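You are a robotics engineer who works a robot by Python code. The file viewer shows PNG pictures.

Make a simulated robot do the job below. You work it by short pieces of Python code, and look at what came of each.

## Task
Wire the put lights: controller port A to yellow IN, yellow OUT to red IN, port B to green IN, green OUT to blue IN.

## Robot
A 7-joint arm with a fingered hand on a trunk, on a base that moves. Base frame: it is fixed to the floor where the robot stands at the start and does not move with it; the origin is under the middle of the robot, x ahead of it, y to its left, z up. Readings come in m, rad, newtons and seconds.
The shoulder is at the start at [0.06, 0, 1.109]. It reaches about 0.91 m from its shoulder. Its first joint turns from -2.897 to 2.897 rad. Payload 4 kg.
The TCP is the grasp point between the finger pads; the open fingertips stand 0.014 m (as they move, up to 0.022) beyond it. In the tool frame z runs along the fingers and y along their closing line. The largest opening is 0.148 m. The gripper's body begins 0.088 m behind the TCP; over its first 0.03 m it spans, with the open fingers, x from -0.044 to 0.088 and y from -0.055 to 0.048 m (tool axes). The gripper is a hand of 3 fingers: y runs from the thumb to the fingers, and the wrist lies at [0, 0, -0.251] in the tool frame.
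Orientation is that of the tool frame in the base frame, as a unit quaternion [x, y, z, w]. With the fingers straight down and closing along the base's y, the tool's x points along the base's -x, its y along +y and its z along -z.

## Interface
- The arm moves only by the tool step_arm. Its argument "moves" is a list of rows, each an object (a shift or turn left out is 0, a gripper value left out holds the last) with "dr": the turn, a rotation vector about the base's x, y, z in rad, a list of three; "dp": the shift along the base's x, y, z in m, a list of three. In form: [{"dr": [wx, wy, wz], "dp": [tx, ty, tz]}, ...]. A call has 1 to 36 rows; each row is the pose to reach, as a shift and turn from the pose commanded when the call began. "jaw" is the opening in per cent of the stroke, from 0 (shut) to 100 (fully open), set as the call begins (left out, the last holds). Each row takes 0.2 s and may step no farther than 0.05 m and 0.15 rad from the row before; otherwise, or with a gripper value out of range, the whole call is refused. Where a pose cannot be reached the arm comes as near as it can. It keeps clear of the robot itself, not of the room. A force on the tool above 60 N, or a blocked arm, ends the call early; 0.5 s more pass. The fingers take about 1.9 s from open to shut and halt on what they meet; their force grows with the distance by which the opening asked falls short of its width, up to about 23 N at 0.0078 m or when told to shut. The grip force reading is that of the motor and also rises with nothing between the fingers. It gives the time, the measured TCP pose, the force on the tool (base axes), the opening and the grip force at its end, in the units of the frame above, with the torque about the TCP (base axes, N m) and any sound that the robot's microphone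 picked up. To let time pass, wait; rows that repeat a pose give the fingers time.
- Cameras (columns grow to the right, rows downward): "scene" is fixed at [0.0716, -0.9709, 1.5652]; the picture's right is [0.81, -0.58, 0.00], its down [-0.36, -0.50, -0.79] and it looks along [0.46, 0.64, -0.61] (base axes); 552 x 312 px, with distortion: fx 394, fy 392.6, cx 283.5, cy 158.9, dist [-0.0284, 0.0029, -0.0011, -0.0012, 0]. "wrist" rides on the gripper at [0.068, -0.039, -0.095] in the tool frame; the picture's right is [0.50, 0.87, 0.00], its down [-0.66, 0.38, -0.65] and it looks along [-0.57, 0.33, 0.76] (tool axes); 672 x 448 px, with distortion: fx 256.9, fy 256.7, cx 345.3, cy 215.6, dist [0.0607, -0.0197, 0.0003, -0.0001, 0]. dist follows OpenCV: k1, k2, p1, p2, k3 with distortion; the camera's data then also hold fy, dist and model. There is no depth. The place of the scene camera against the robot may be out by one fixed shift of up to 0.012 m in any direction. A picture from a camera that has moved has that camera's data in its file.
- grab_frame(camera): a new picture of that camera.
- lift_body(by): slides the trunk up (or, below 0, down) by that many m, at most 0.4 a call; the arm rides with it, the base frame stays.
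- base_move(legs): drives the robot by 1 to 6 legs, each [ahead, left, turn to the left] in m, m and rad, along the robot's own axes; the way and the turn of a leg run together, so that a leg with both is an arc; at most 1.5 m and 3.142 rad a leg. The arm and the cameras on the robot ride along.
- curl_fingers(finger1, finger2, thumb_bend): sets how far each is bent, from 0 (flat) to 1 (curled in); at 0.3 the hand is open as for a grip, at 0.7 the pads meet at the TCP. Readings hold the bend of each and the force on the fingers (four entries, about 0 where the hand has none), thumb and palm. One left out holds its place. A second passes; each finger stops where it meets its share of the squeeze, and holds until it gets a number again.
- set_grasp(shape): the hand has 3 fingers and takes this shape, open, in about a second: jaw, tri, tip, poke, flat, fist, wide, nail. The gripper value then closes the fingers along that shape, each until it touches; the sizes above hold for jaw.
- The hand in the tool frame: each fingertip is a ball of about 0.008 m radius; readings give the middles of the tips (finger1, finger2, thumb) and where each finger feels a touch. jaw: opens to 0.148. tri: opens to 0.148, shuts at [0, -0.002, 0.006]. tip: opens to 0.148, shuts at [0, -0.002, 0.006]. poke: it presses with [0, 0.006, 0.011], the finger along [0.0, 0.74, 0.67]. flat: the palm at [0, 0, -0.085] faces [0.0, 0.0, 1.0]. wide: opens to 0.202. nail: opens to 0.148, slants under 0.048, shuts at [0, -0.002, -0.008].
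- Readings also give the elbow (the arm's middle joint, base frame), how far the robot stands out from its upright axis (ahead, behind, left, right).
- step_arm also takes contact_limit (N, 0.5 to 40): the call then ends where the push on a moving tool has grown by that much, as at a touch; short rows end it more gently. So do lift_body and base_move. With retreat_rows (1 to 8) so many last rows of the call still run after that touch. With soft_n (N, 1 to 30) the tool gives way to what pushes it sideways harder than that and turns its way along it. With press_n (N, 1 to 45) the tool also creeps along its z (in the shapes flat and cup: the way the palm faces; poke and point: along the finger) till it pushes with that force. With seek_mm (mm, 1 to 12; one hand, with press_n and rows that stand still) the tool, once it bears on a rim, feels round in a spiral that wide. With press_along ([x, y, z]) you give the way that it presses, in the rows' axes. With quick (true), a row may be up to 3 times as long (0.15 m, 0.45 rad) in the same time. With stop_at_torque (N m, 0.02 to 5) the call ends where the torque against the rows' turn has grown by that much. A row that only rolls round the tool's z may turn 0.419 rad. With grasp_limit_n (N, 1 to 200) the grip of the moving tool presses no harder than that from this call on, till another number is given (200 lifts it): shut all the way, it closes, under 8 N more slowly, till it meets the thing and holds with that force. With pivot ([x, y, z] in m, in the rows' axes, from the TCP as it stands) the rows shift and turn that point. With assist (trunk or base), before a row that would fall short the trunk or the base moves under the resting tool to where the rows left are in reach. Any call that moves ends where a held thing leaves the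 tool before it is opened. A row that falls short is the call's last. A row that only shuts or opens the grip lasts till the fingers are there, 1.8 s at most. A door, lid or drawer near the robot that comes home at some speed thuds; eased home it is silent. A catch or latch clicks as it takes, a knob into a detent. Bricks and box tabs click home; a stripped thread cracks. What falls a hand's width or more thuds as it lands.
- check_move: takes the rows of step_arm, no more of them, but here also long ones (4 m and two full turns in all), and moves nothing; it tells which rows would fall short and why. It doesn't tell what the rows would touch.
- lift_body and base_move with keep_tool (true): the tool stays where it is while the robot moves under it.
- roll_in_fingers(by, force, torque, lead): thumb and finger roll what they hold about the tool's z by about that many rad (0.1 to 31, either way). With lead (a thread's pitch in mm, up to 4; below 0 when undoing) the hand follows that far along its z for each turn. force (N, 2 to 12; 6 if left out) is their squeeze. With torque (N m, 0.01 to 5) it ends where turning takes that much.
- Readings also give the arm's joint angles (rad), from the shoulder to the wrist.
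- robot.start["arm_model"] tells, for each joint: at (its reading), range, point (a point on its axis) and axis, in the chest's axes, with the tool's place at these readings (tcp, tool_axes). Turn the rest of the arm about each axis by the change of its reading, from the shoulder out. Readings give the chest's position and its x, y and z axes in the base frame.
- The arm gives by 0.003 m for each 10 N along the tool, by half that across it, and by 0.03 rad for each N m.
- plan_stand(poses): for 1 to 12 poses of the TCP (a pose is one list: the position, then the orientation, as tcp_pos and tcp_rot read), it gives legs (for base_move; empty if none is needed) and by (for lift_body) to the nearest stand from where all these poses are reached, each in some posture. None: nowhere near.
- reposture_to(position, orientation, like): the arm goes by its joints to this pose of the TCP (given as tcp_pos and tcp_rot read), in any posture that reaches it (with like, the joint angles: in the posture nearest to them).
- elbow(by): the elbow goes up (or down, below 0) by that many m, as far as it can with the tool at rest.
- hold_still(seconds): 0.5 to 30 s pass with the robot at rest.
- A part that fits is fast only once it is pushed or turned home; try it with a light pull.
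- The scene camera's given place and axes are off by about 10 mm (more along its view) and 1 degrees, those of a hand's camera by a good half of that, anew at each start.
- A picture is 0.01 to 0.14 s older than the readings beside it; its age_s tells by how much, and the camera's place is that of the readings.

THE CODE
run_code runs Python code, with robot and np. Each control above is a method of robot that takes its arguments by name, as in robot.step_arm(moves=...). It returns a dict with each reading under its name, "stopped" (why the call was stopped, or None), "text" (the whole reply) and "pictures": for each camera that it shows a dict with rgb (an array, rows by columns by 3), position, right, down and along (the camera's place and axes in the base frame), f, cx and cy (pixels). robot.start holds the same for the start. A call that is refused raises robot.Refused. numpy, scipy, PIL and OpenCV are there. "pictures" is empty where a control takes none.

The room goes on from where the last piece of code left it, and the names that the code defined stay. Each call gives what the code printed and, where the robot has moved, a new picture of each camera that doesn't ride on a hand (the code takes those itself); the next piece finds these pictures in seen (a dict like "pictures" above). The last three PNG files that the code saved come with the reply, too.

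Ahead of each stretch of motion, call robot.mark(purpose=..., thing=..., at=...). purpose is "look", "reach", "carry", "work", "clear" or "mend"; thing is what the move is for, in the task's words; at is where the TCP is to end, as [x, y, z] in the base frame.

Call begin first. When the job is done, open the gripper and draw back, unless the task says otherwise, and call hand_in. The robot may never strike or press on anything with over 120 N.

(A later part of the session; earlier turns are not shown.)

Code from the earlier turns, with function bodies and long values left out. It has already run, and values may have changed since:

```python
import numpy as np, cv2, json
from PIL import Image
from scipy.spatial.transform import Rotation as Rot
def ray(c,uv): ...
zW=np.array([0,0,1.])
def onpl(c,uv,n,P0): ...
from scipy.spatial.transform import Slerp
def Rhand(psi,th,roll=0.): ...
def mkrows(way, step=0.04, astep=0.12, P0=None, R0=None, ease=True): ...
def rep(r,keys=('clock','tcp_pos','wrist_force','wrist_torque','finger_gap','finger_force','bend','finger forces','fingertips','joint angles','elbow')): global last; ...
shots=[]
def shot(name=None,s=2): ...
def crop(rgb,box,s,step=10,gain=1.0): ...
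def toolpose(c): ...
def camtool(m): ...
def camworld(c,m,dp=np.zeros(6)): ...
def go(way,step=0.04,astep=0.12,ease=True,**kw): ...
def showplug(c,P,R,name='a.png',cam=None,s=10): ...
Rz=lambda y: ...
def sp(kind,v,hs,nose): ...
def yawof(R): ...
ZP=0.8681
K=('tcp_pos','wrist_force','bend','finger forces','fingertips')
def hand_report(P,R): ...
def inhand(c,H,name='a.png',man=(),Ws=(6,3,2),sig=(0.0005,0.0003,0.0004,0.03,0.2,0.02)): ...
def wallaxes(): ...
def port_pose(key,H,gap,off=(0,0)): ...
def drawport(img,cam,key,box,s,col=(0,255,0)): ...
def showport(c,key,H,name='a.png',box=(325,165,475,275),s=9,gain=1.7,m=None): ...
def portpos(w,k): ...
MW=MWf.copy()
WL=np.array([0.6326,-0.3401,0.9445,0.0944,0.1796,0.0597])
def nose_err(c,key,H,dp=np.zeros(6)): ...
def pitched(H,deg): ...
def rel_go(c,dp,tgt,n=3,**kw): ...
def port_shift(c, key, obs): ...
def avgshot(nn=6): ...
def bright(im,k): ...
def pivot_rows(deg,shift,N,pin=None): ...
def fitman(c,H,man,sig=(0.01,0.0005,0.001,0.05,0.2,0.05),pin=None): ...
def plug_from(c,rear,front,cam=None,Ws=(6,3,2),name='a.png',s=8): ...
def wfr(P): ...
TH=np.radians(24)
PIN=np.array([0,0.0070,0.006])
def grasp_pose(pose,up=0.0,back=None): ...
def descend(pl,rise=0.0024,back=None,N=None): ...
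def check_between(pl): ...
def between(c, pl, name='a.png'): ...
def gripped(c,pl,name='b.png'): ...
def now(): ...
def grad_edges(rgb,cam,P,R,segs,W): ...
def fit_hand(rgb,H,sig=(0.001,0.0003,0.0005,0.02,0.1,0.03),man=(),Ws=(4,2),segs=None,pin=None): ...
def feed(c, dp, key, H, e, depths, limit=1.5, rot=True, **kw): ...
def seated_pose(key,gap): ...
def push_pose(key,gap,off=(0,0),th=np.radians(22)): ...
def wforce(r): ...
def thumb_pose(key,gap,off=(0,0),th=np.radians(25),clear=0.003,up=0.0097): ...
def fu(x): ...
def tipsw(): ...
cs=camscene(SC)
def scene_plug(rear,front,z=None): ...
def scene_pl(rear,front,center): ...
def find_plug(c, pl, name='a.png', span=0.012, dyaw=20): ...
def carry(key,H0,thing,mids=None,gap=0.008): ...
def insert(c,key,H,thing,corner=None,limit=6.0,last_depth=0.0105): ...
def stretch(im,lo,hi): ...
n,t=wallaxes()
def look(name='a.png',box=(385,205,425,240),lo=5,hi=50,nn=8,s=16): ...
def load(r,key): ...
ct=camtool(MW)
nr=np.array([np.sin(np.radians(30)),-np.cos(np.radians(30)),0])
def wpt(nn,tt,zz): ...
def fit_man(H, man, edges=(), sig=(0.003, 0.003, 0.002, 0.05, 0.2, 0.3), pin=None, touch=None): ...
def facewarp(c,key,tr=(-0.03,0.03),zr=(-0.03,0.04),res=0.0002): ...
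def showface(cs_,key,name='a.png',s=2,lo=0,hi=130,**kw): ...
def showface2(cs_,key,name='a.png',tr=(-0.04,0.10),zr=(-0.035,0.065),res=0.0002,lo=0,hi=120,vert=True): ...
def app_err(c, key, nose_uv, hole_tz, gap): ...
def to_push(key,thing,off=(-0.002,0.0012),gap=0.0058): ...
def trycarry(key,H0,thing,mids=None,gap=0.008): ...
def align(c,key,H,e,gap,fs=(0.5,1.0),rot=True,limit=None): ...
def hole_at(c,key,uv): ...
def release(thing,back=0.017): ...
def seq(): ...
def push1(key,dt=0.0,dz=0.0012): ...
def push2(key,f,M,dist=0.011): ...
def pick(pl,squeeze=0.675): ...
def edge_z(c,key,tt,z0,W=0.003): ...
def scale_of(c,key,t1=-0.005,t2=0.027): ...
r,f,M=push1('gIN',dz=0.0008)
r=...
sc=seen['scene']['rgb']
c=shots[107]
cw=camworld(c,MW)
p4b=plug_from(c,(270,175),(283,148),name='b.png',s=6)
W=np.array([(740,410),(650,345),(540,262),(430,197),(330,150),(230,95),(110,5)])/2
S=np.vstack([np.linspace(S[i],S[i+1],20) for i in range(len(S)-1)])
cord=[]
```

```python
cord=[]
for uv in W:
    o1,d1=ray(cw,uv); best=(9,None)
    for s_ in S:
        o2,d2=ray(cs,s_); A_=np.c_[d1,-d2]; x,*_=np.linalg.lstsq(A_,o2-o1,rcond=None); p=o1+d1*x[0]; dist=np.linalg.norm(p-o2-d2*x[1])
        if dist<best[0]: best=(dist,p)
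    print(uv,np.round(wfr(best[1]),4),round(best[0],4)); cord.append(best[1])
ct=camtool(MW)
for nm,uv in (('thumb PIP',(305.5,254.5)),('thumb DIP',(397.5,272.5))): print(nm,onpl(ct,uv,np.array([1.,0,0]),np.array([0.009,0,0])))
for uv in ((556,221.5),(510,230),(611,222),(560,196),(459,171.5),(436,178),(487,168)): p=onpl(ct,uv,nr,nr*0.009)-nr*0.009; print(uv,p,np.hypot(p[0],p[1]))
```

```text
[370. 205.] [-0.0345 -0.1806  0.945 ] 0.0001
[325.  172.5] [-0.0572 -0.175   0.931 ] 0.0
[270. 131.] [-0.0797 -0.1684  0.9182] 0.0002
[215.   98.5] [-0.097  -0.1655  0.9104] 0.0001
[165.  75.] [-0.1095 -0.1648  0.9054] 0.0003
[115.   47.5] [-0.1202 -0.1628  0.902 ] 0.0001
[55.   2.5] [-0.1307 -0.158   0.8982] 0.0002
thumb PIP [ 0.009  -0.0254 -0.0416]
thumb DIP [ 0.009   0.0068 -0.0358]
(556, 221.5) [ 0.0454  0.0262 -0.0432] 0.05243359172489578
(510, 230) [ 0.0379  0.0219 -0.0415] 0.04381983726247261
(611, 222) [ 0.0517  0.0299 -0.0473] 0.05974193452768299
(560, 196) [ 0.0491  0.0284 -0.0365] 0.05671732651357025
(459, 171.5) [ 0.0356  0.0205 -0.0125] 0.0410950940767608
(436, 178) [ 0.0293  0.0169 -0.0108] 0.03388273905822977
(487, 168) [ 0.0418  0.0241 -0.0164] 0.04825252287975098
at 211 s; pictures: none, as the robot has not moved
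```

```python
def hand_pts(rt=0.0245):
    out=[]
    for sx in (1,-1):
        e=np.array([sx*0.866,0.5,0]); ax=np.array([-0.5*sx,0.866,0]); ez=np.array([0,0,1.])
        J=[(e*rt+ez*0.006,0.008),(e*0.041-ez*0.0125,0.0075),(e*0.0524-ez*0.0432,0.009),(e*0.036-ez*0.09,0.011)]
        for (a_,ra),(b_,rb) in zip(J[:-1],J[1:]):
            for f in np.linspace(0,1,6): out.append((a_*(1-f)+b_*f,ra*(1-f)+rb*f+0.001))
        for p,r_ in J[1:3]:
            for a in np.linspace(0,2*np.pi,12,endpoint=False):
                for s_ in (-1,1): out.append((p+r_*(e*np.cos(a)+ez*np.sin(a))+ax*0.009*s_,0))
    out+=[(np.array([0,0.029,-0.038]),0.009),(np.array([0,-0.0254,-0.0416]),0.013),(np.array([0,0.007,-0.036]),0.012),(np.array([0.072,-0.039,-0.1]),0.018)]
    out+=[(np.array([0,0,z]),0.048) for z in (-0.125,-0.15,-0.2,-0.25)]+[(np.array([0.036*np.cos(a),0.038*np.sin(a),-0.098]),0.01) for a in np.linspace(0,6.28,16)]
    return np.array([o[0] for o in out]),np.array([o[1] for o in out])
HP,HR=hand_pts()
BOX=[((0,0.06),(tc-0.061,tc+0.061),(0.918,1.008)) for tc in (-0.389,-0.2095,-0.03)]+[((-0.003,0.01),(tc-0.052,tc-0.011),(0.973,0.999)) for tc in (-0.389,-0.2095)]+[((-0.036,0),(-0.187,-0.173),(0.939,0.951))]
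CORD=np.array([wfr(p) for p in cord]); CORD=np.vstack([np.linspace(CORD[i],CORD[i+1],5) for i in range(len(CORD)-1)])
def clear(P,R):
    Q=np.array([wfr(p) for p in P+HP@R.T]); d=[]
    for b in BOX:
        b=np.array(b); dd=np.maximum(np.maximum(b[:,0]-Q,Q-b[:,1]),0); d.append((np.linalg.norm(dd,axis=1)-HR).min())
    dc=(np.linalg.norm(Q[:,None]-CORD[None],axis=2)-HR[:,None]-0.0027).min()
    return np.round(np.array([min(d[:3]),min(d[3:5]),d[5],dc])*1000,1)
TIP2=np.array([-0.0212,0.0125,0.006]); TIP1=TIP2*[-1,1,1]
def tip2_pose(nn,tt,psi,h=0.0027,th=TH):
    R=Rhand(np.radians(psi)-WL[3],th); p=wpt(nn,tt,ZP+h+0.0022); return p-R@TIP2,R
print('tip z at the usual grasp',(grasp_pose(p4b)[0]+grasp_pose(p4b)[1]@TIP2)[2]-ZP)
st=[tip2_pose(-0.0282,-0.2385,46),tip2_pose(-0.038,-0.2385,58),tip2_pose(-0.049,-0.238,73),tip2_pose(-0.0585,-0.237,87)]
for P,R in st: print(np.round(wfr(P),4),'f1 tip',np.round(wfr(P+R@TIP1),4),'clear: module, button, plug, cord',clear(P,R))
P0,R0=now(); Pg,Rg=st[0]; Pg=Pg+zW*0.028-n*0.004; sl=Slerp([0,1],Rot.from_matrix([R0,Rg]))
way=[(P0+zW*0.026-n*0.008,sl(0.03).as_matrix()),(wpt(-0.066,-0.236,0.962),sl(0.6).as_matrix()),(wpt(-0.062,-0.238,0.925),sl(0.95).as_matrix()),(Pg,Rg)]
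rows=mkrows(way,0.022,0.10,P0,R0); print(len(rows),robot.check_move(moves=rows)['text'])
for rw in rows: P=P0+rw['dp']; R=Rot.from_rotvec(rw['dr']).as_matrix()@R0; print(np.round(wfr(P),3),clear(P,R))
```

```text
tip z at the usual grasp 0.0049370515369169254
[-0.0531 -0.2337  0.8734] f1 tip [-0.0587 -0.209   0.873 ] clear: module, button, plug, cord [ 5.7 28.8 35.3 13.7]
[-0.0633 -0.239   0.8734] f1 tip [-0.074 -0.216  0.873] clear: module, button, plug, cord [11.5 31.9 42.4 29.9]
[-0.0733 -0.2451  0.8734] f1 tip [-0.0895 -0.2256  0.873 ] clear: module, button, plug, cord [17.2 34.8 52.5 44.2]
[-0.0804 -0.2497  0.8734] f1 tip [-0.1008 -0.2348  0.873 ] clear: module, button, plug, cord [22.6 36.4 48.7 53.9]
10 every row is in reach
fingertips at the last pose, as now bent (base frame): [[0.552, -0.512, 0.9], [0.578, -0.545, 0.901], [0.561, -0.532, 0.95]]
[-0.048 -0.181  0.967] [24.8 22.5 12.8 19.6]
[-0.053 -0.183  0.974] [28.4 25.7 18.6 25.1]
[-0.058 -0.193  0.973] [29.8 26.8 16.8 21.7]
[-0.062 -0.212  0.97 ] [30.4 27.4 18.3 21.8]
[-0.065 -0.229  0.966] [29.8 26.8 24.9 29.2]
[-0.066 -0.236  0.961] [27.4 24.4 29.4 32.7]
[-0.065 -0.238  0.949] [23.9 21.  30.2 29.6]
[-0.063 -0.238  0.933] [18.4 15.4 31.6 26.1]
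[-0.061 -0.237  0.917] [14.  11.2 32.1 20. ]
[-0.057 -0.234  0.901] [ 9.7 15.6 32.1 14.9]
at 211 s; pictures: scene
```

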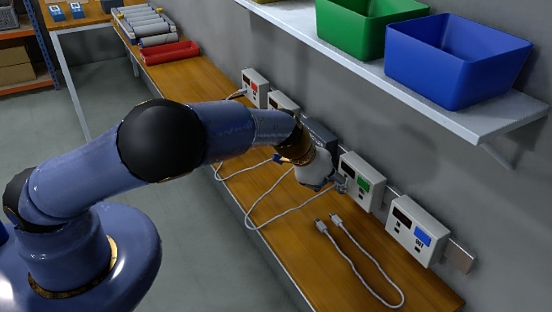

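```python
robot.mark(purpose='reach',thing='plug of the cable for blue IN',at=st[0][0].tolist())
r=go(way,step=0.022,astep=0.10,contact_limit=None) if False else go(way,step=0.022,astep=0.10)
c=shot('w.png'); p4b=find_plug(c,p4b,span=0.006,dyaw=8); print(clear(*now()))
showface2([c,c],'gOUT',name='b.png',tr=(-0.045,0.095))
```

```text
stopped: None
  clock 213.7
  tcp_pos [0.5532, -0.5374, 0.9018]
  wrist_force [-0.8, 0.0, -0.3]
  wrist_torque [0.02, 0.0, 0.03]
  finger forces [0.0, 0.0, 0.0, 0.1, 0.0, 0.0]
  fingertips [[0.0213, 0.0126, 0.0063], [-0.0208, 0.0126, 0.0058], [-0.0002, 0.0275, -0.0396]]
  joint angles [-1.906, -1.243, -1.852, 1.621, -1.037, 0.911, -0.508]
  > joints allow a turn about the tool's z of: [4.189, -2.618]
  wrist(wall frame) [-0.1107 -0.3083  1.131 ] elbow [-0.4144 -0.3947  1.2099]
  rows 10 off by mm [-0.9892  0.7547  0.3756] deg [-0.113  -0.0071 -0.1107]
shot 108
edges 34 rms px 0.44 shift mm [0.0586 0.5434 0.0412] turn deg [-0.0007  0.0004  0.0283]
plug [ 0.5737 -0.5252  0.8681  1.4404] yaw 82.52908224062507 [-0.0403 -0.2191  0.8682] moved from guess [0.9689 0.1291]
[10.8 16.  31.7 14.5]
at 214 s; pictures: scene, w.png, a.png, b.png
```

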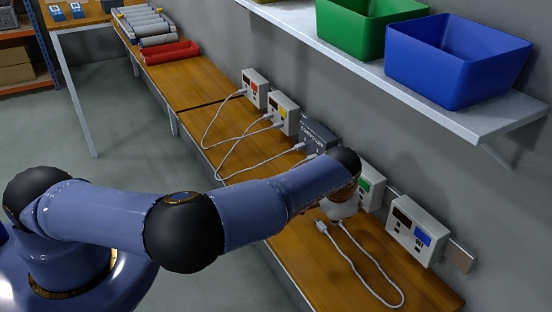

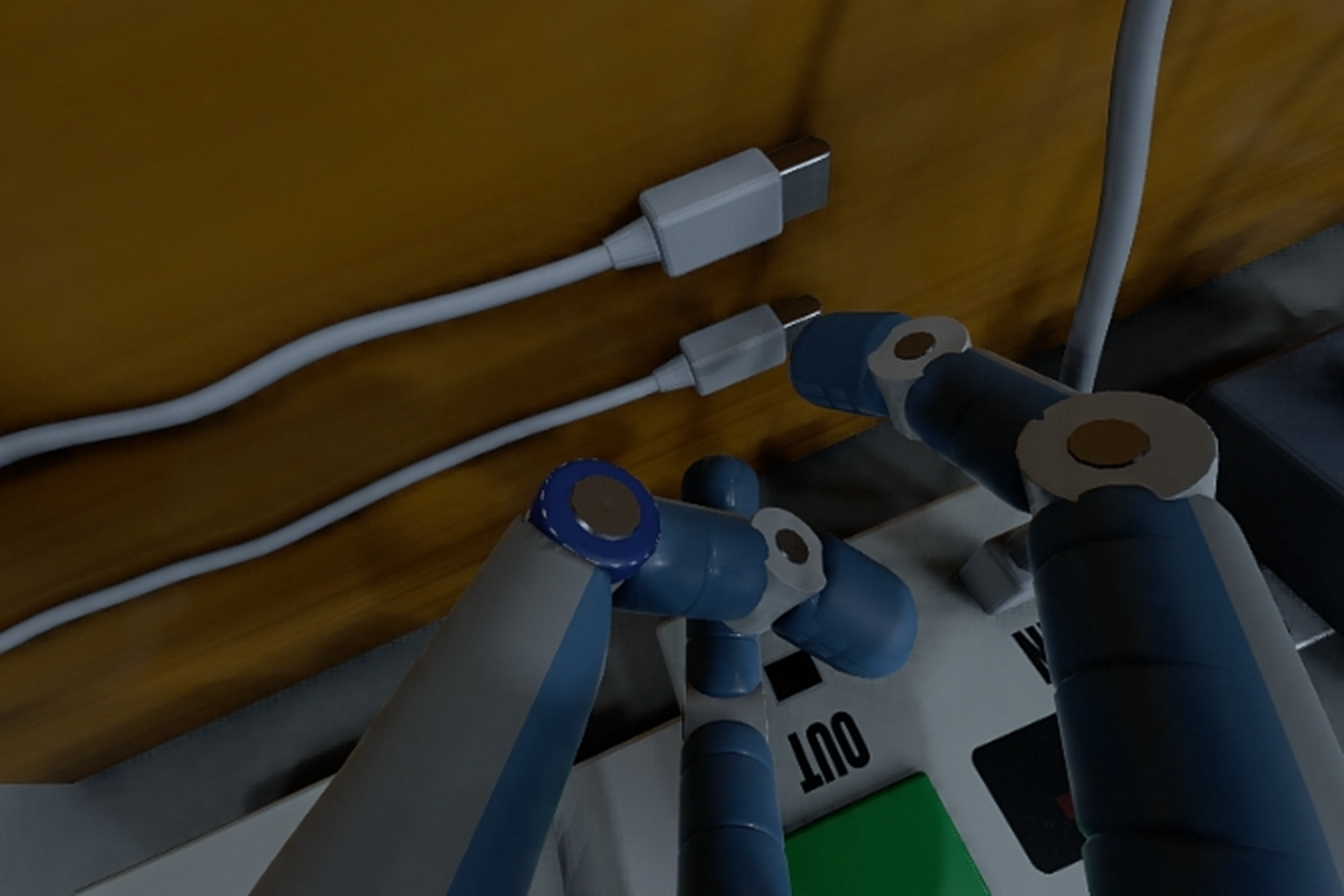

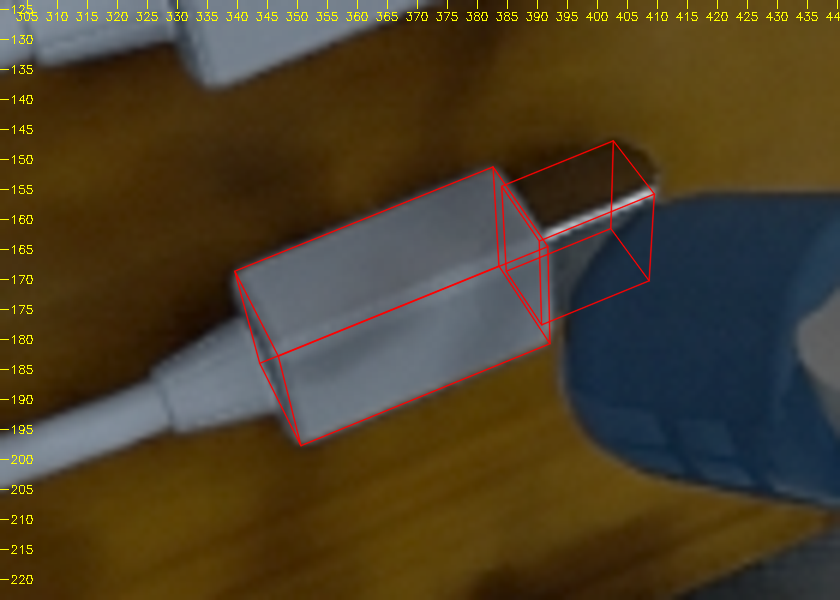

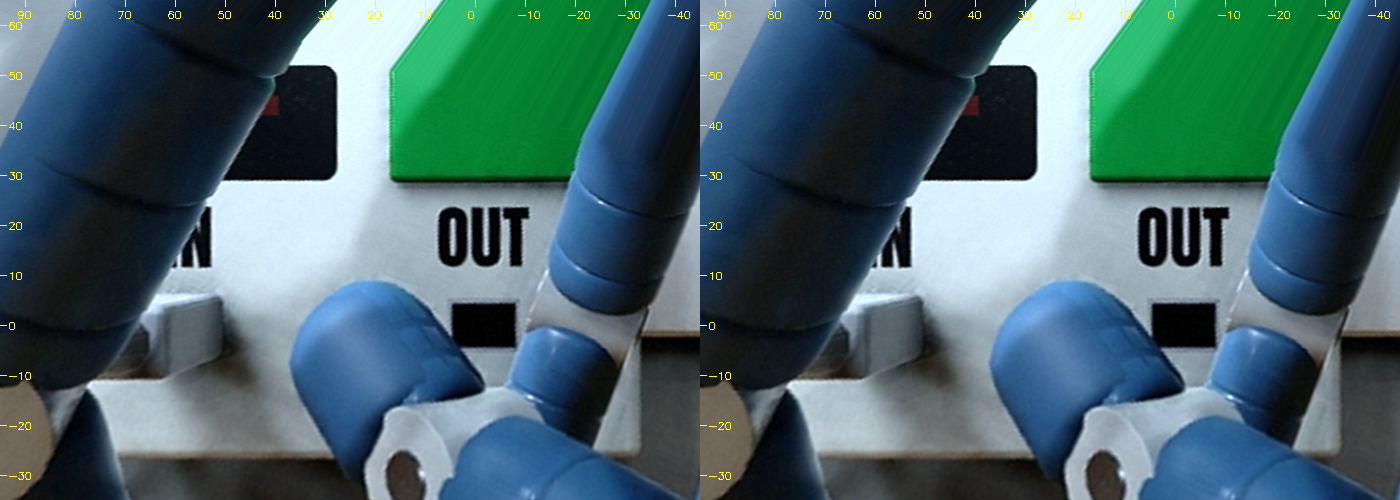

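```python
Pg,Rg=tip2_pose(-0.0272,-0.2392,46); print(clear(Pg,Rg))
fake=np.r_[0,0,ZP,np.radians(46)-WL[3]]; fake[:2]=(Pg-grasp_pose(fake)[0])[:2]
print(grasp_pose(fake)[0]-Pg)
r=descend(fake,rise=0.002)
c=shot('w.png'); P,R=now(); print(clear(P,R),'tips',wfr(P+R@TIP1),wfr(P+R@TIP2))
q=find_plug(c,p4b,span=0.004,dyaw=8)
```

```text
[ 4.7 28.2 35.7 14.1]
[0. 0. 0.]
stopped: None
  tcp_pos [0.5614, -0.5391, 0.8729]
  wrist_force [0.2, 0.5, -0.4]
  bend [0.6, 0.61, 1.0]
  finger forces [0.0, 0.0, 0.0, 0.0, 0.0, 0.0]
  fingertips [[0.0217, 0.0138, 0.0069], [-0.0208, 0.0126, 0.0058], [-0.0002, 0.0275, -0.0396]]
  > joints allow a turn about the tool's z of: [4.189, -2.443]
  > a touch in row 9; it went on from row 12
  wrist(wall frame) [-0.1031 -0.3084  1.1024] elbow [-0.4016 -0.3884  1.2047]
at [ 0.561  -0.5391  0.8732] off grasp mm [ 0.5177  0.3699 -0.21  ]
shot 109
[ 4.4 28.  35.3 13.4] tips [-0.0571 -0.2093  0.8728] [-0.0267 -0.2389  0.8729]
edges 26 rms px 0.3 shift mm [1.0409 0.3713 0.0579] turn deg [-0.0045 -0.003   3.6913]
plug [ 0.5726 -0.5251  0.8681  1.435 ] yaw 82.22034734326428 [-0.0414 -0.2191  0.8682] moved from guess [-1.1569  0.094 ]
at 217 s; pictures: scene, w.png, a.png
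```

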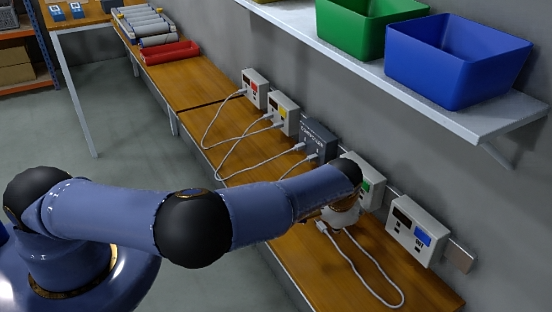

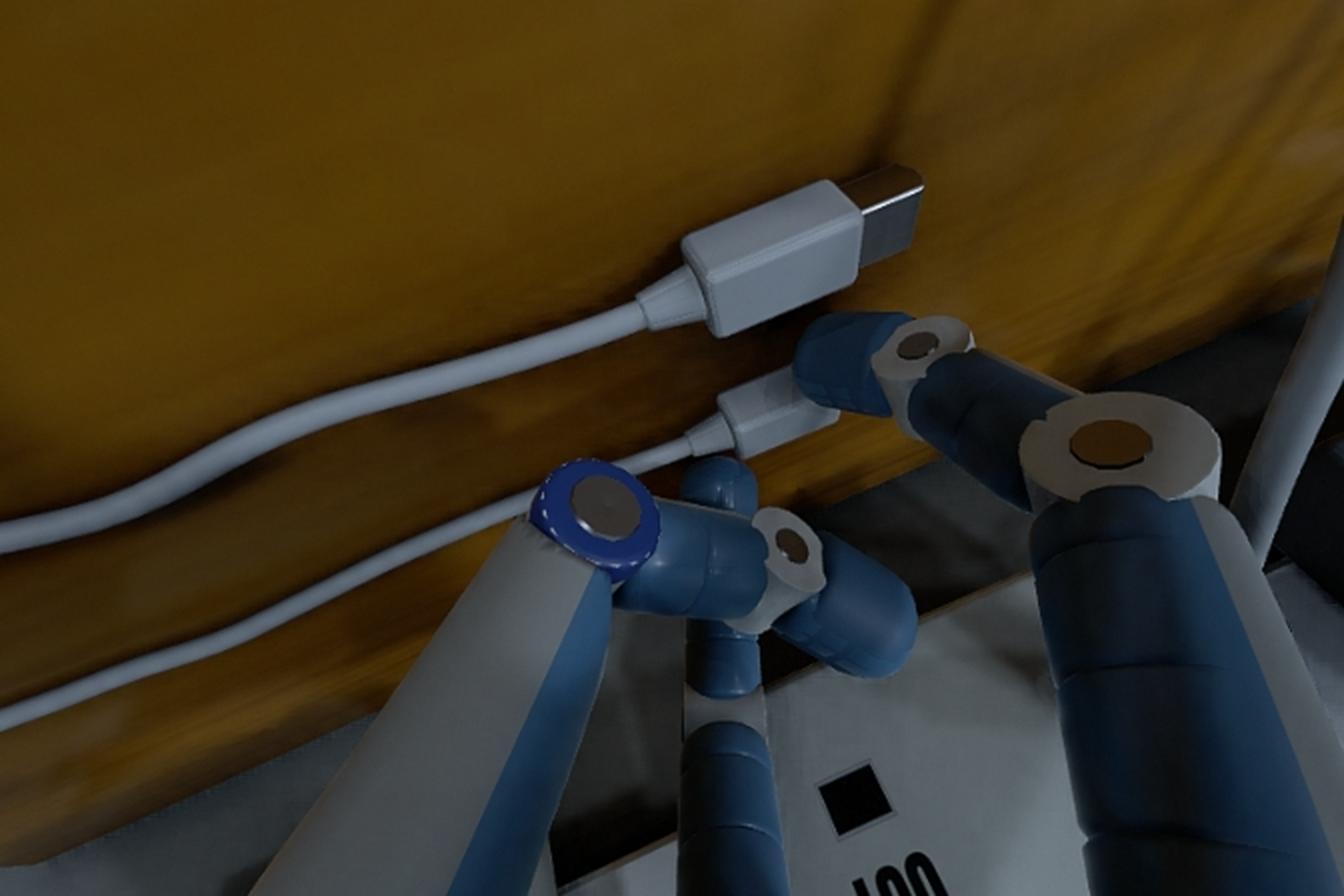

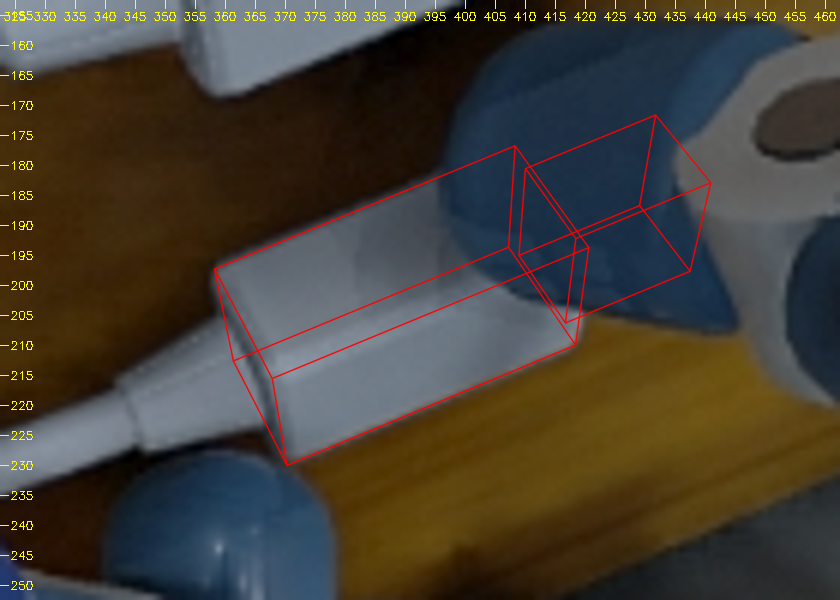

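```python
P0,R0=now(); h0=(P0+R0@TIP2)[2]-ZP-0.0022
way=[tip2_pose(-0.035,-0.2388,53,h=h0),tip2_pose(-0.046,-0.238,66,h=h0)]
robot.mark(purpose='reach',thing='slide the plug for blue IN clear of the green module',at=way[-1][0].tolist())
r=go(way,step=0.007,astep=0.09,ease=False,contact_limit=4)
c=shot('w.png'); P,R=now(); print(clear(P,R),'tips',wfr(P+R@TIP1),wfr(P+R@TIP2))
```

```text
stopped: None
  clock 218.4
  tcp_pos [0.5411, -0.5457, 0.8726]
  wrist_force [0.8, -1.5, 0.6]
  wrist_torque [0.0, -0.01, -0.01]
  finger forces [0.2, 0.0, 0.1, 0.1, 0.1, 0.0]
  fingertips [[0.0222, 0.0134, 0.006], [-0.0208, 0.0126, 0.0058], [-0.0002, 0.0275, -0.0396]]
  joint angles [-1.953, -1.274, -1.944, 1.489, -0.845, 0.995, -1.04]
  > joints allow a turn about the tool's z of: [4.538, -2.094]
  wrist(wall frame) [-0.0925 -0.3386  1.102 ] elbow [-0.3998 -0.3916  1.1951]
  rows 4 off by mm [ 0.2258  0.2816 -0.2394] deg [ 0.0958 -0.0009 -0.0031]
shot 110
[16.7 35.2 48.4 38.3] tips [-0.0845 -0.2205  0.8727] [-0.0458 -0.2377  0.8726]
at 219 s; pictures: scene, w.png
```

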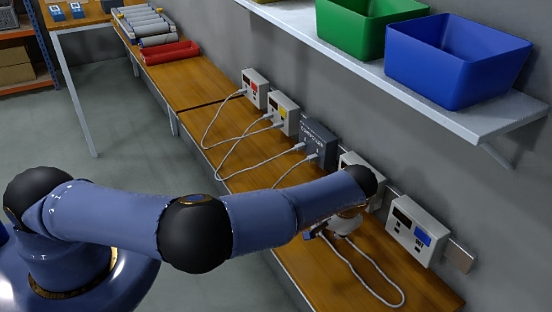

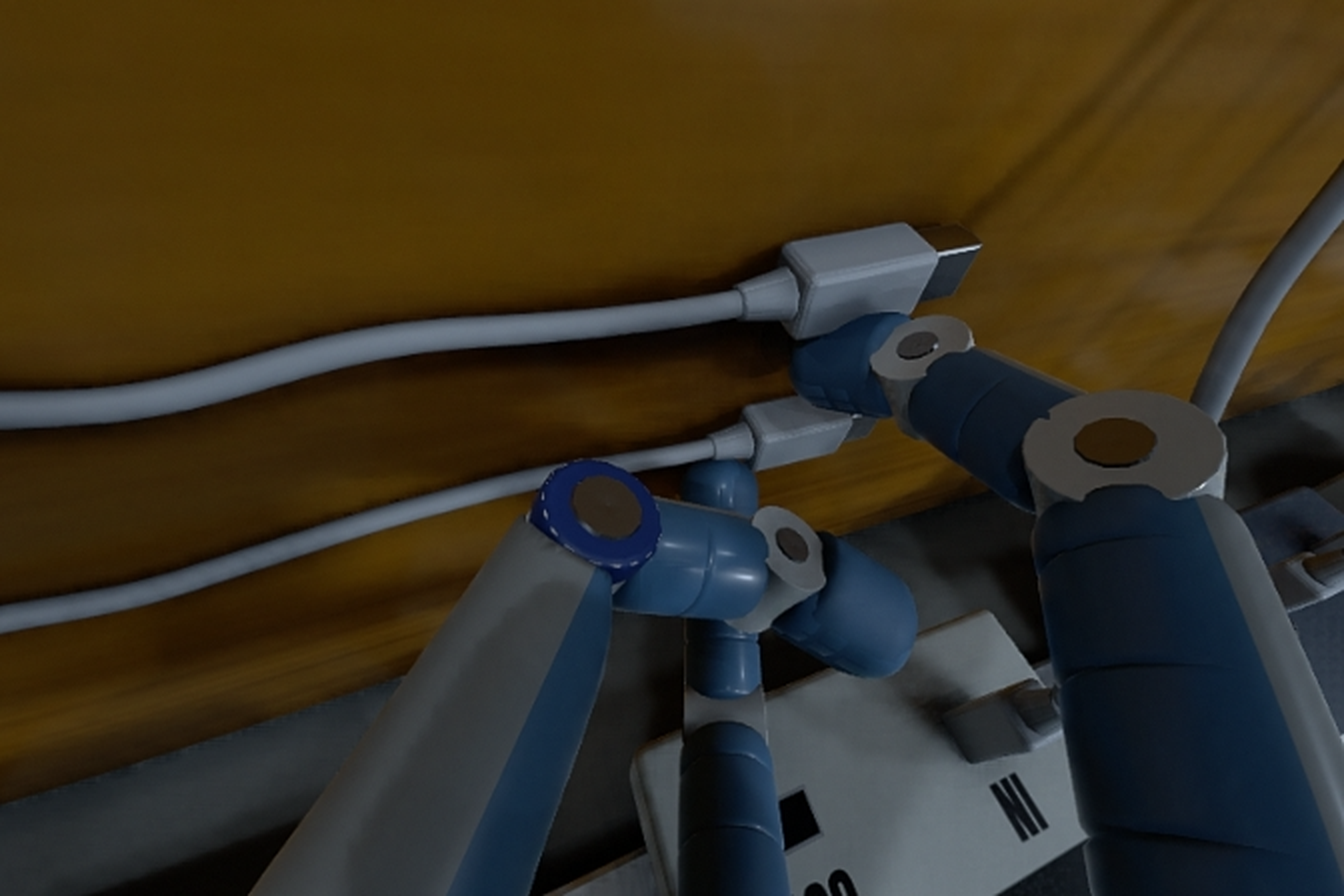

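```python
g=np.r_[wpt(-0.058,-0.219,ZP),np.radians(87)]; q=find_plug(c,g,span=0.007,dyaw=12)
g=np.r_[wpt(-0.099,-0.217,ZP),np.radians(87)]; qa=find_plug(c,g,name='b.png',span=0.007,dyaw=12)
for dn in (0,-0.005,-0.01):
    pl=q.copy(); pl[:3]+=n*dn; print(dn,clear(*grasp_pose(pl)))
```

```text
edges 33 rms px 0.28 shift mm [ 0.4623 -0.6634  0.0177] turn deg [-0.0003 -0.0048  0.7211]
plug [ 0.5588 -0.5211  0.8681  1.4612] yaw 83.72113095049981 [-0.0555 -0.2164  0.8681] moved from guess [2.7148 2.378 ]
edges 32 rms px 0.34 shift mm [-0.3291  0.9471  0.1005] turn deg [ 0.0014 -0.0165  1.4329]
plug [ 0.512  -0.5189  0.8681  1.5434] yaw 88.43286068655053 [-0.1023 -0.2186  0.8682] moved from guess [-3.463  -1.2791]
0 [ 0.  10.3 32.6 38. ]
-0.005 [ 3.1 14.9 32.6 38.5]
-0.01 [ 8.1 19.6 32.6 39. ]
at 219 s; pictures: a.png, b.png
```

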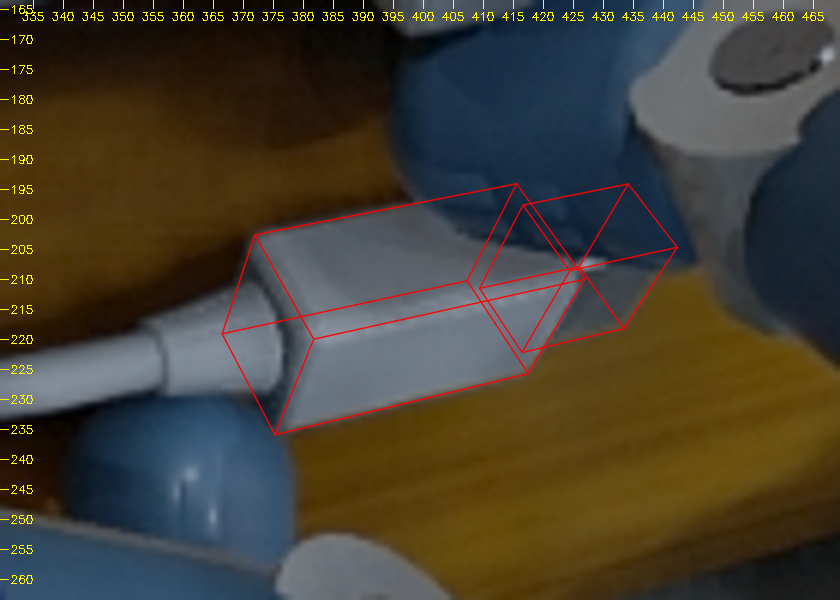

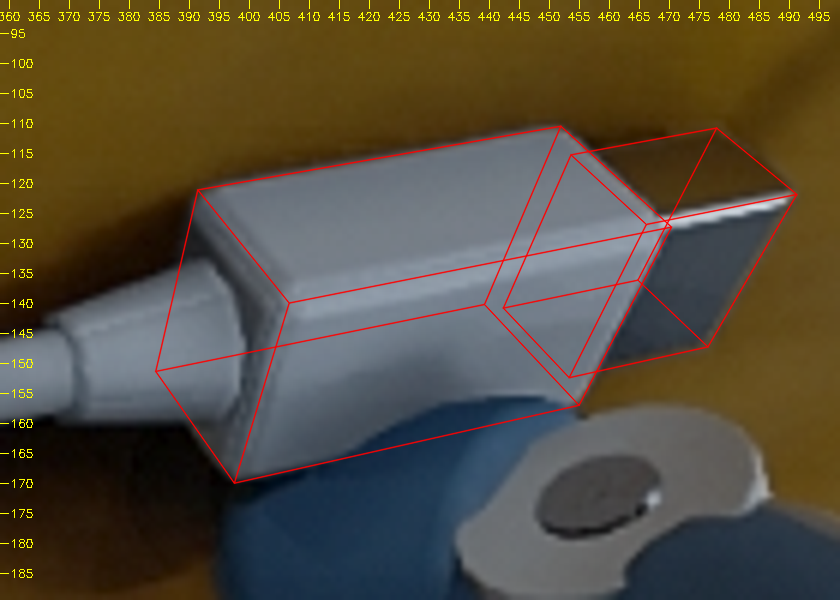

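```python
p4b=np.r_[wpt(-0.0678,-0.2155,ZP),np.radians(90.5)-WL[3]]
Pg,Rg=grasp_pose(p4b); Pg[2]=now()[0][2]
way=[tip2_pose(-0.053,-0.2378,73,h=h0),tip2_pose(-0.0582,-0.2375,80,h=h0),tip2_pose(-0.0505,-0.2345,87,h=h0),(Pg,Rg)]
print([clear(*w_) for w_ in way])
robot.mark(purpose='reach',thing='plug of the cable for blue IN',at=Pg.tolist())
P0,R0=now(); rows=[{'dp':(P-P0).tolist(),'dr':Rot.from_matrix(R@R0.T).as_rotvec().tolist()} for P,R in way]
r=rep(robot.step_arm(moves=rows,contact_limit=4),K)
c=shot('w.png'); P,R=now(); print(clear(P,R),'tips',wfr(P+R@TIP1),wfr(P+R@TIP2))
Hb=between(c,p4b,'a.png')
```

```text
[array([21.2, 38.2, 54.7, 43.9]), array([24.1, 39.7, 52.3, 50.1]), array([14.6, 28.9, 46.4, 52.3]), array([10. , 20.3, 30.9, 38.7])]
stopped: None
  tcp_pos [0.5441, -0.5376, 0.8727]
  wrist_force [1.3, -0.5, -0.4]
  bend [0.61, 0.61, 1.0]
  finger forces [0.0, 0.0, 0.1, 0.0, 0.0, 0.1]
  fingertips [[0.0222, 0.0134, 0.006], [-0.0208, 0.0126, 0.0058], [-0.0002, 0.0275, -0.0396]]
  > joints allow a turn about the tool's z of: [4.887, -1.571]
  wrist(wall frame) [-0.0461 -0.3397  1.1019] elbow [-0.3606 -0.3658  1.1817]
shot 111
[10.9 20.7 30.4 38.4] tips [-0.0899 -0.2197  0.8727] [-0.0475 -0.2193  0.8726]
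edges 30 rms px 0.26 shift mm [ 1.1057 -0.9343  0.8052] turn deg [ 0.0026 -0.0979  1.9465]
in hand: centre [-0.0019  0.0155  0.0117] pinch in plug [-0.01    0.0022  0.0017] roll,pitch,yaw deg [-0.1499 -0.0101  1.8794]
at 220 s; pictures: scene, w.png, a.png
```

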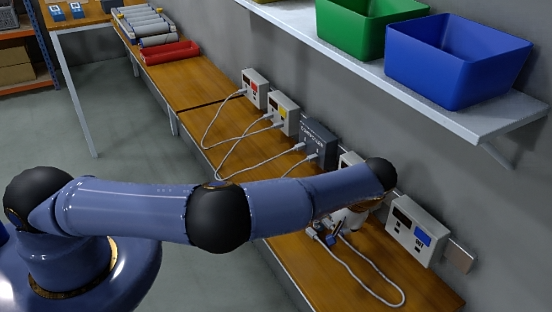

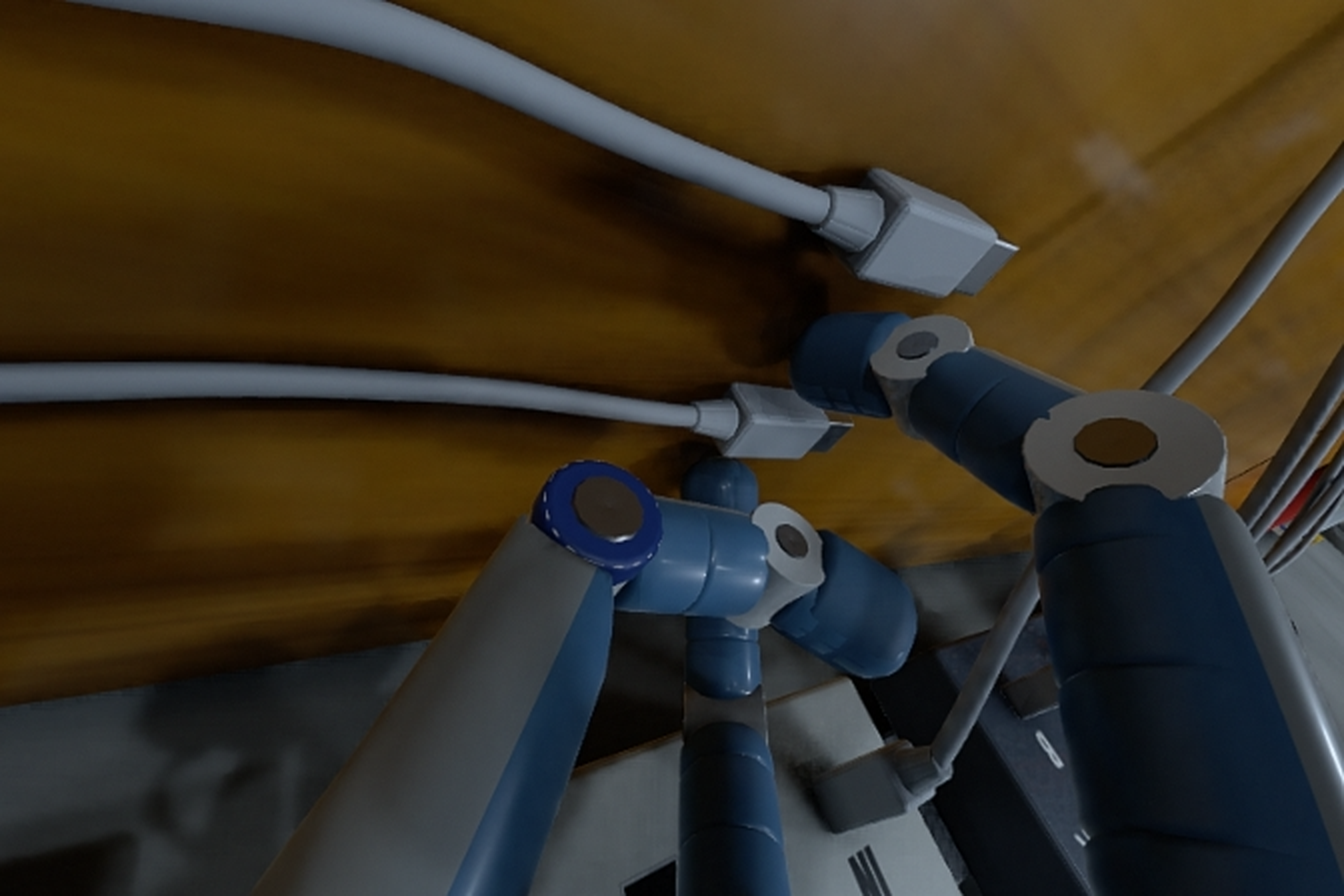

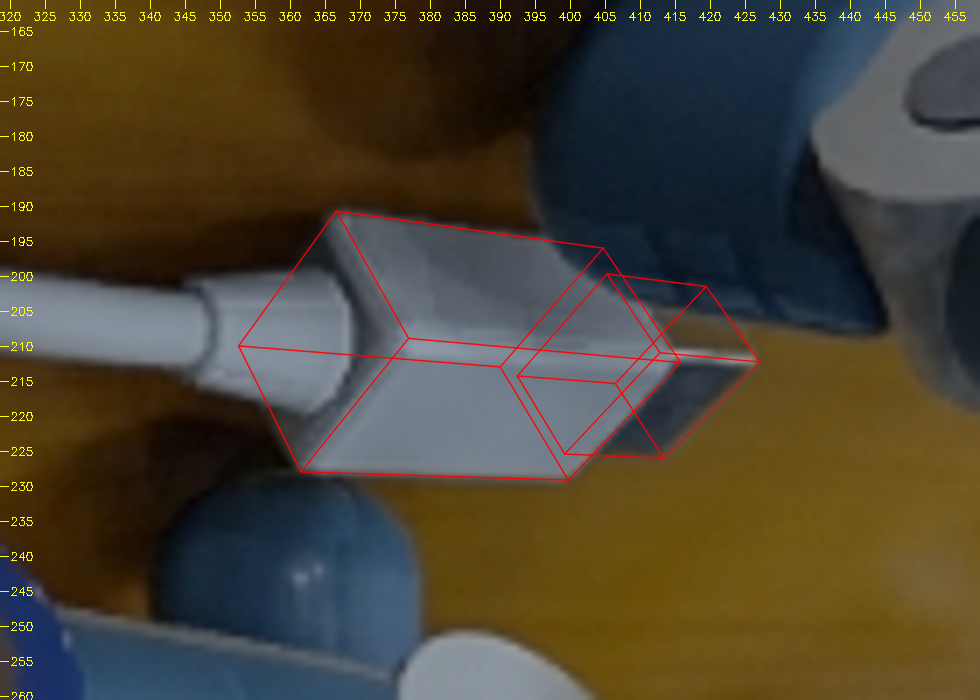

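```python
r=rep(robot.step_arm(moves=[{'dp':(n*0.0018+zW*0.0007).tolist()}]),K)
r=rep(robot.curl_fingers(finger1=0.675,finger2=0.675),K)
c=shot(); Pt,Rt=toolpose(c); Rh=Rt.T@Rz(p4b[3]); Ph=PIN+Rh@np.array([0.0065,0,-0.0025])
H0=fit_hand(c['rgb'],(Ph,Rh),sig=(0.003,0.0005,0.0005,0.005,0.005,0.05),Ws=(6,3,2)); showplug(c,*H0,cam=camtool(MW),s=6)
g=np.r_[wpt(-0.113,-0.217,ZP),np.radians(90)]; p4a=find_plug(c,g,name='b.png',span=0.008,dyaw=12)
```

```text
stopped: None
  tcp_pos [0.546, -0.5381, 0.8733]
  wrist_force [-0.4, 0.7, -0.6]
  bend [0.61, 0.61, 0.99]
  finger forces [0.1, 0.0, 0.0, 0.0, 0.0, 0.0]
  fingertips [[0.0222, 0.0134, 0.006], [-0.0208, 0.0126, 0.0058], [-0.0002, 0.0275, -0.0396]]
  > joints allow a turn about the tool's z of: [4.887, -1.571]
  wrist(wall frame) [-0.0447 -0.3391  1.1028] elbow [-0.3594 -0.3647  1.1817]
stopped: None
  tcp_pos [0.5459, -0.5375, 0.873]
  wrist_force [0.2, -0.1, 1.5]
  bend [0.66, 0.66, 1.0]
  finger forces [7.8, 6.3, 0.0, 0.0, 0.1, 0.1]
  fingertips [[0.0126, 0.0059, 0.0069], [-0.0142, 0.0062, 0.0069], [-0.0002, 0.0275, -0.0396]]
  > mean force: [-0.24, 0.27, 0.97]
  > touch: [[0.0084, 0.0062, 0.0077], [-0.0085, 0.0064, 0.0056], -]
  wrist(wall frame) [-0.0453 -0.3401  1.1031] elbow [-0.3602 -0.365   1.1819]
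shot 112
res [ 0.1  0.3  0.4  0.5  0.   0.  -0.1 -0.1 -0.2 -0.1  0.   0.1  0.1 -0.   0.1  0.1  0.1  0.1 -0.1  0.1  0.3 -0.3  0.3  0.8  0.4]
in hand: centre [-0.0003  0.0123  0.0112] pinch in plug [-0.0069  0.0003  0.0026] roll,pitch,yaw deg [-0.158   0.051   0.0006]
nose corner px [409.4674 223.3741]
edges 40 rms px 0.84 shift mm [-0.9721  0.0163  0.2257] turn deg [0.0183 0.0061 1.1721]
plug [ 0.4965 -0.5192  0.8681  1.5913] yaw 91.17212592589826 [-0.1177 -0.2204  0.8683] moved from guess [-5.0163 -2.9721]
at 222 s; pictures: scene, a.png, b.png
```

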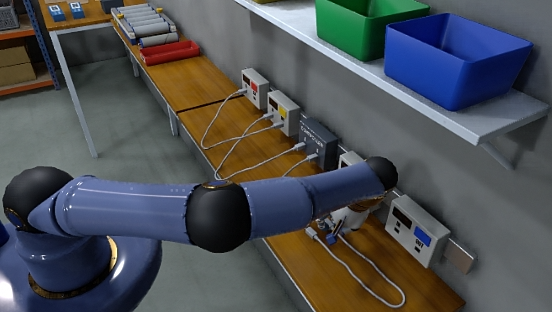

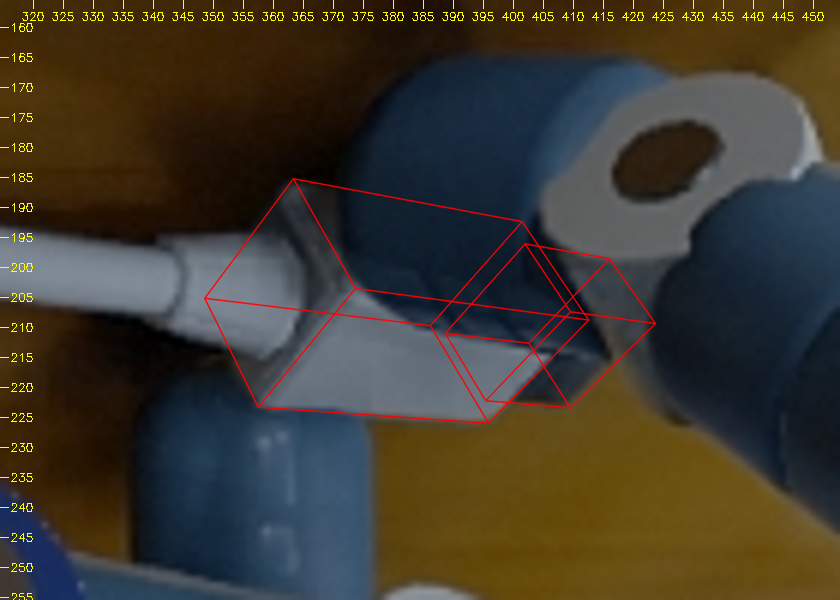

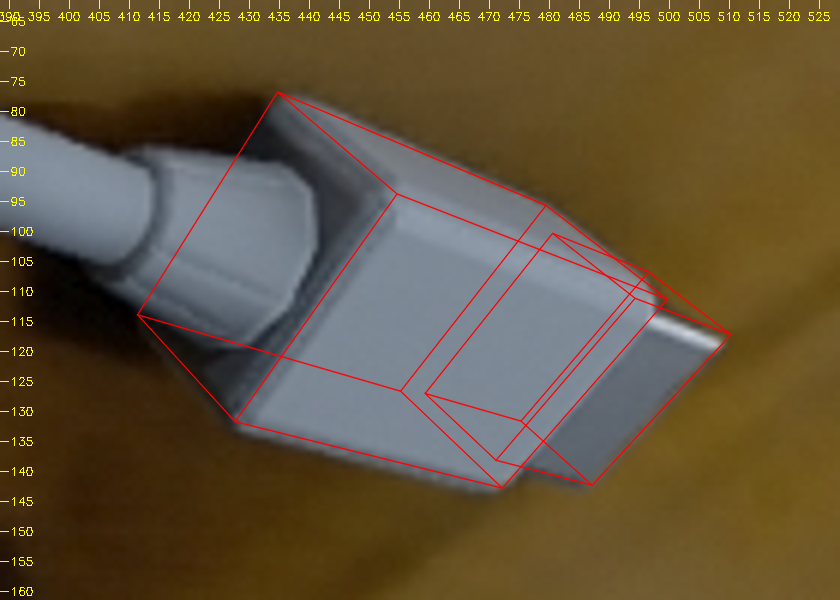

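```python
P0,R0=now()
mids=[(P0+zW*0.016-n*0.004,0.04),(wpt(-0.085,-0.272,0.92),0.36),(wpt(-0.074,-0.332,0.945),0.8)]
Hn=pitched((H0[0]+H0[1]@np.array([0.0015,0,0.001]),H0[1]),3.0); Pp,Rp=port_pose('bIN',Hn,0.008); sl=Slerp([0,1],Rot.from_matrix([R0,Rp]))
rows=mkrows([(p,sl(f).as_matrix()) for p,f in mids]+[(Pp,Rp)],0.024,0.11,P0,R0)
cl=np.array([clear(P0+rw['dp'],Rot.from_rotvec(rw['dr']).as_matrix()@R0) for rw in rows]); print(cl.min(0))
if cl.min()>8:
    c,H,im=trycarry('bIN',H0,'plug to blue IN',mids=mids); c['avg']=im
    showface([c],'bIN',name='b.png',tr=(-0.03,0.03)); scale_of(c,'bIN')
```

```text
[12.7 21.3 29.9 35.8]
15 every row is in reach
fingertips at the last pose, as now bent (base frame): [[0.56, -0.653, 0.945], [0.557, -0.68, 0.946], [0.565, -0.666, 0.996]]
stopped: None
  clock 225.6
  tcp_pos [0.5526, -0.6645, 0.9502]
  wrist_force [-1.1, -0.5, 0.3]
  wrist_torque [0.0, -0.02, -0.02]
  finger forces [7.4, 7.6, 0.0, 0.0, 0.0, 0.0]
  fingertips [[0.0126, 0.0059, 0.0069], [-0.0132, 0.0068, 0.0059], [-0.0002, 0.0275, -0.0396]]
  joint angles [-2.023, -0.881, -2.269, 1.487, -0.71, 0.777, -0.012]
  > touch: [[0.0071, 0.0059, 0.0082], [-0.0082, 0.0062, 0.0064], -]
  > joints allow a turn about the tool's z of: [3.142, -3.142]
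  wrist(wall frame) [-0.1108 -0.3638  1.188 ] elbow [-0.413  -0.3378  1.306 ]
  rows 15 off by mm [ 1.8768 -0.6217  1.2267] deg [0.1187 0.1919 0.1804]
shot 113
frame diff 4.791946791737528
res [-0.1  0.3  0.6  0.9  0.5 -0.2 -0.3 -0.2 -0.2  0.3 -0.3 -0.1  0.1  1.   0.6]
in hand: centre [-0.0002  0.0119  0.011 ] pinch in plug [-0.0063  0.0003  0.003 ] roll,pitch,yaw deg [-0.0842 -3.5212  0.9548]
nose corner px [410.6915 224.8711]
nose - port (n,t,z) mm [-8.6866  0.3637 -0.7031]  plug roll,pitch,yaw deg [0.2174 1.1488 1.1357]
display foot 30.65  module foot -24.05  -> 54.70
at 226 s; pictures: scene, w.png, a.png, b.png
```

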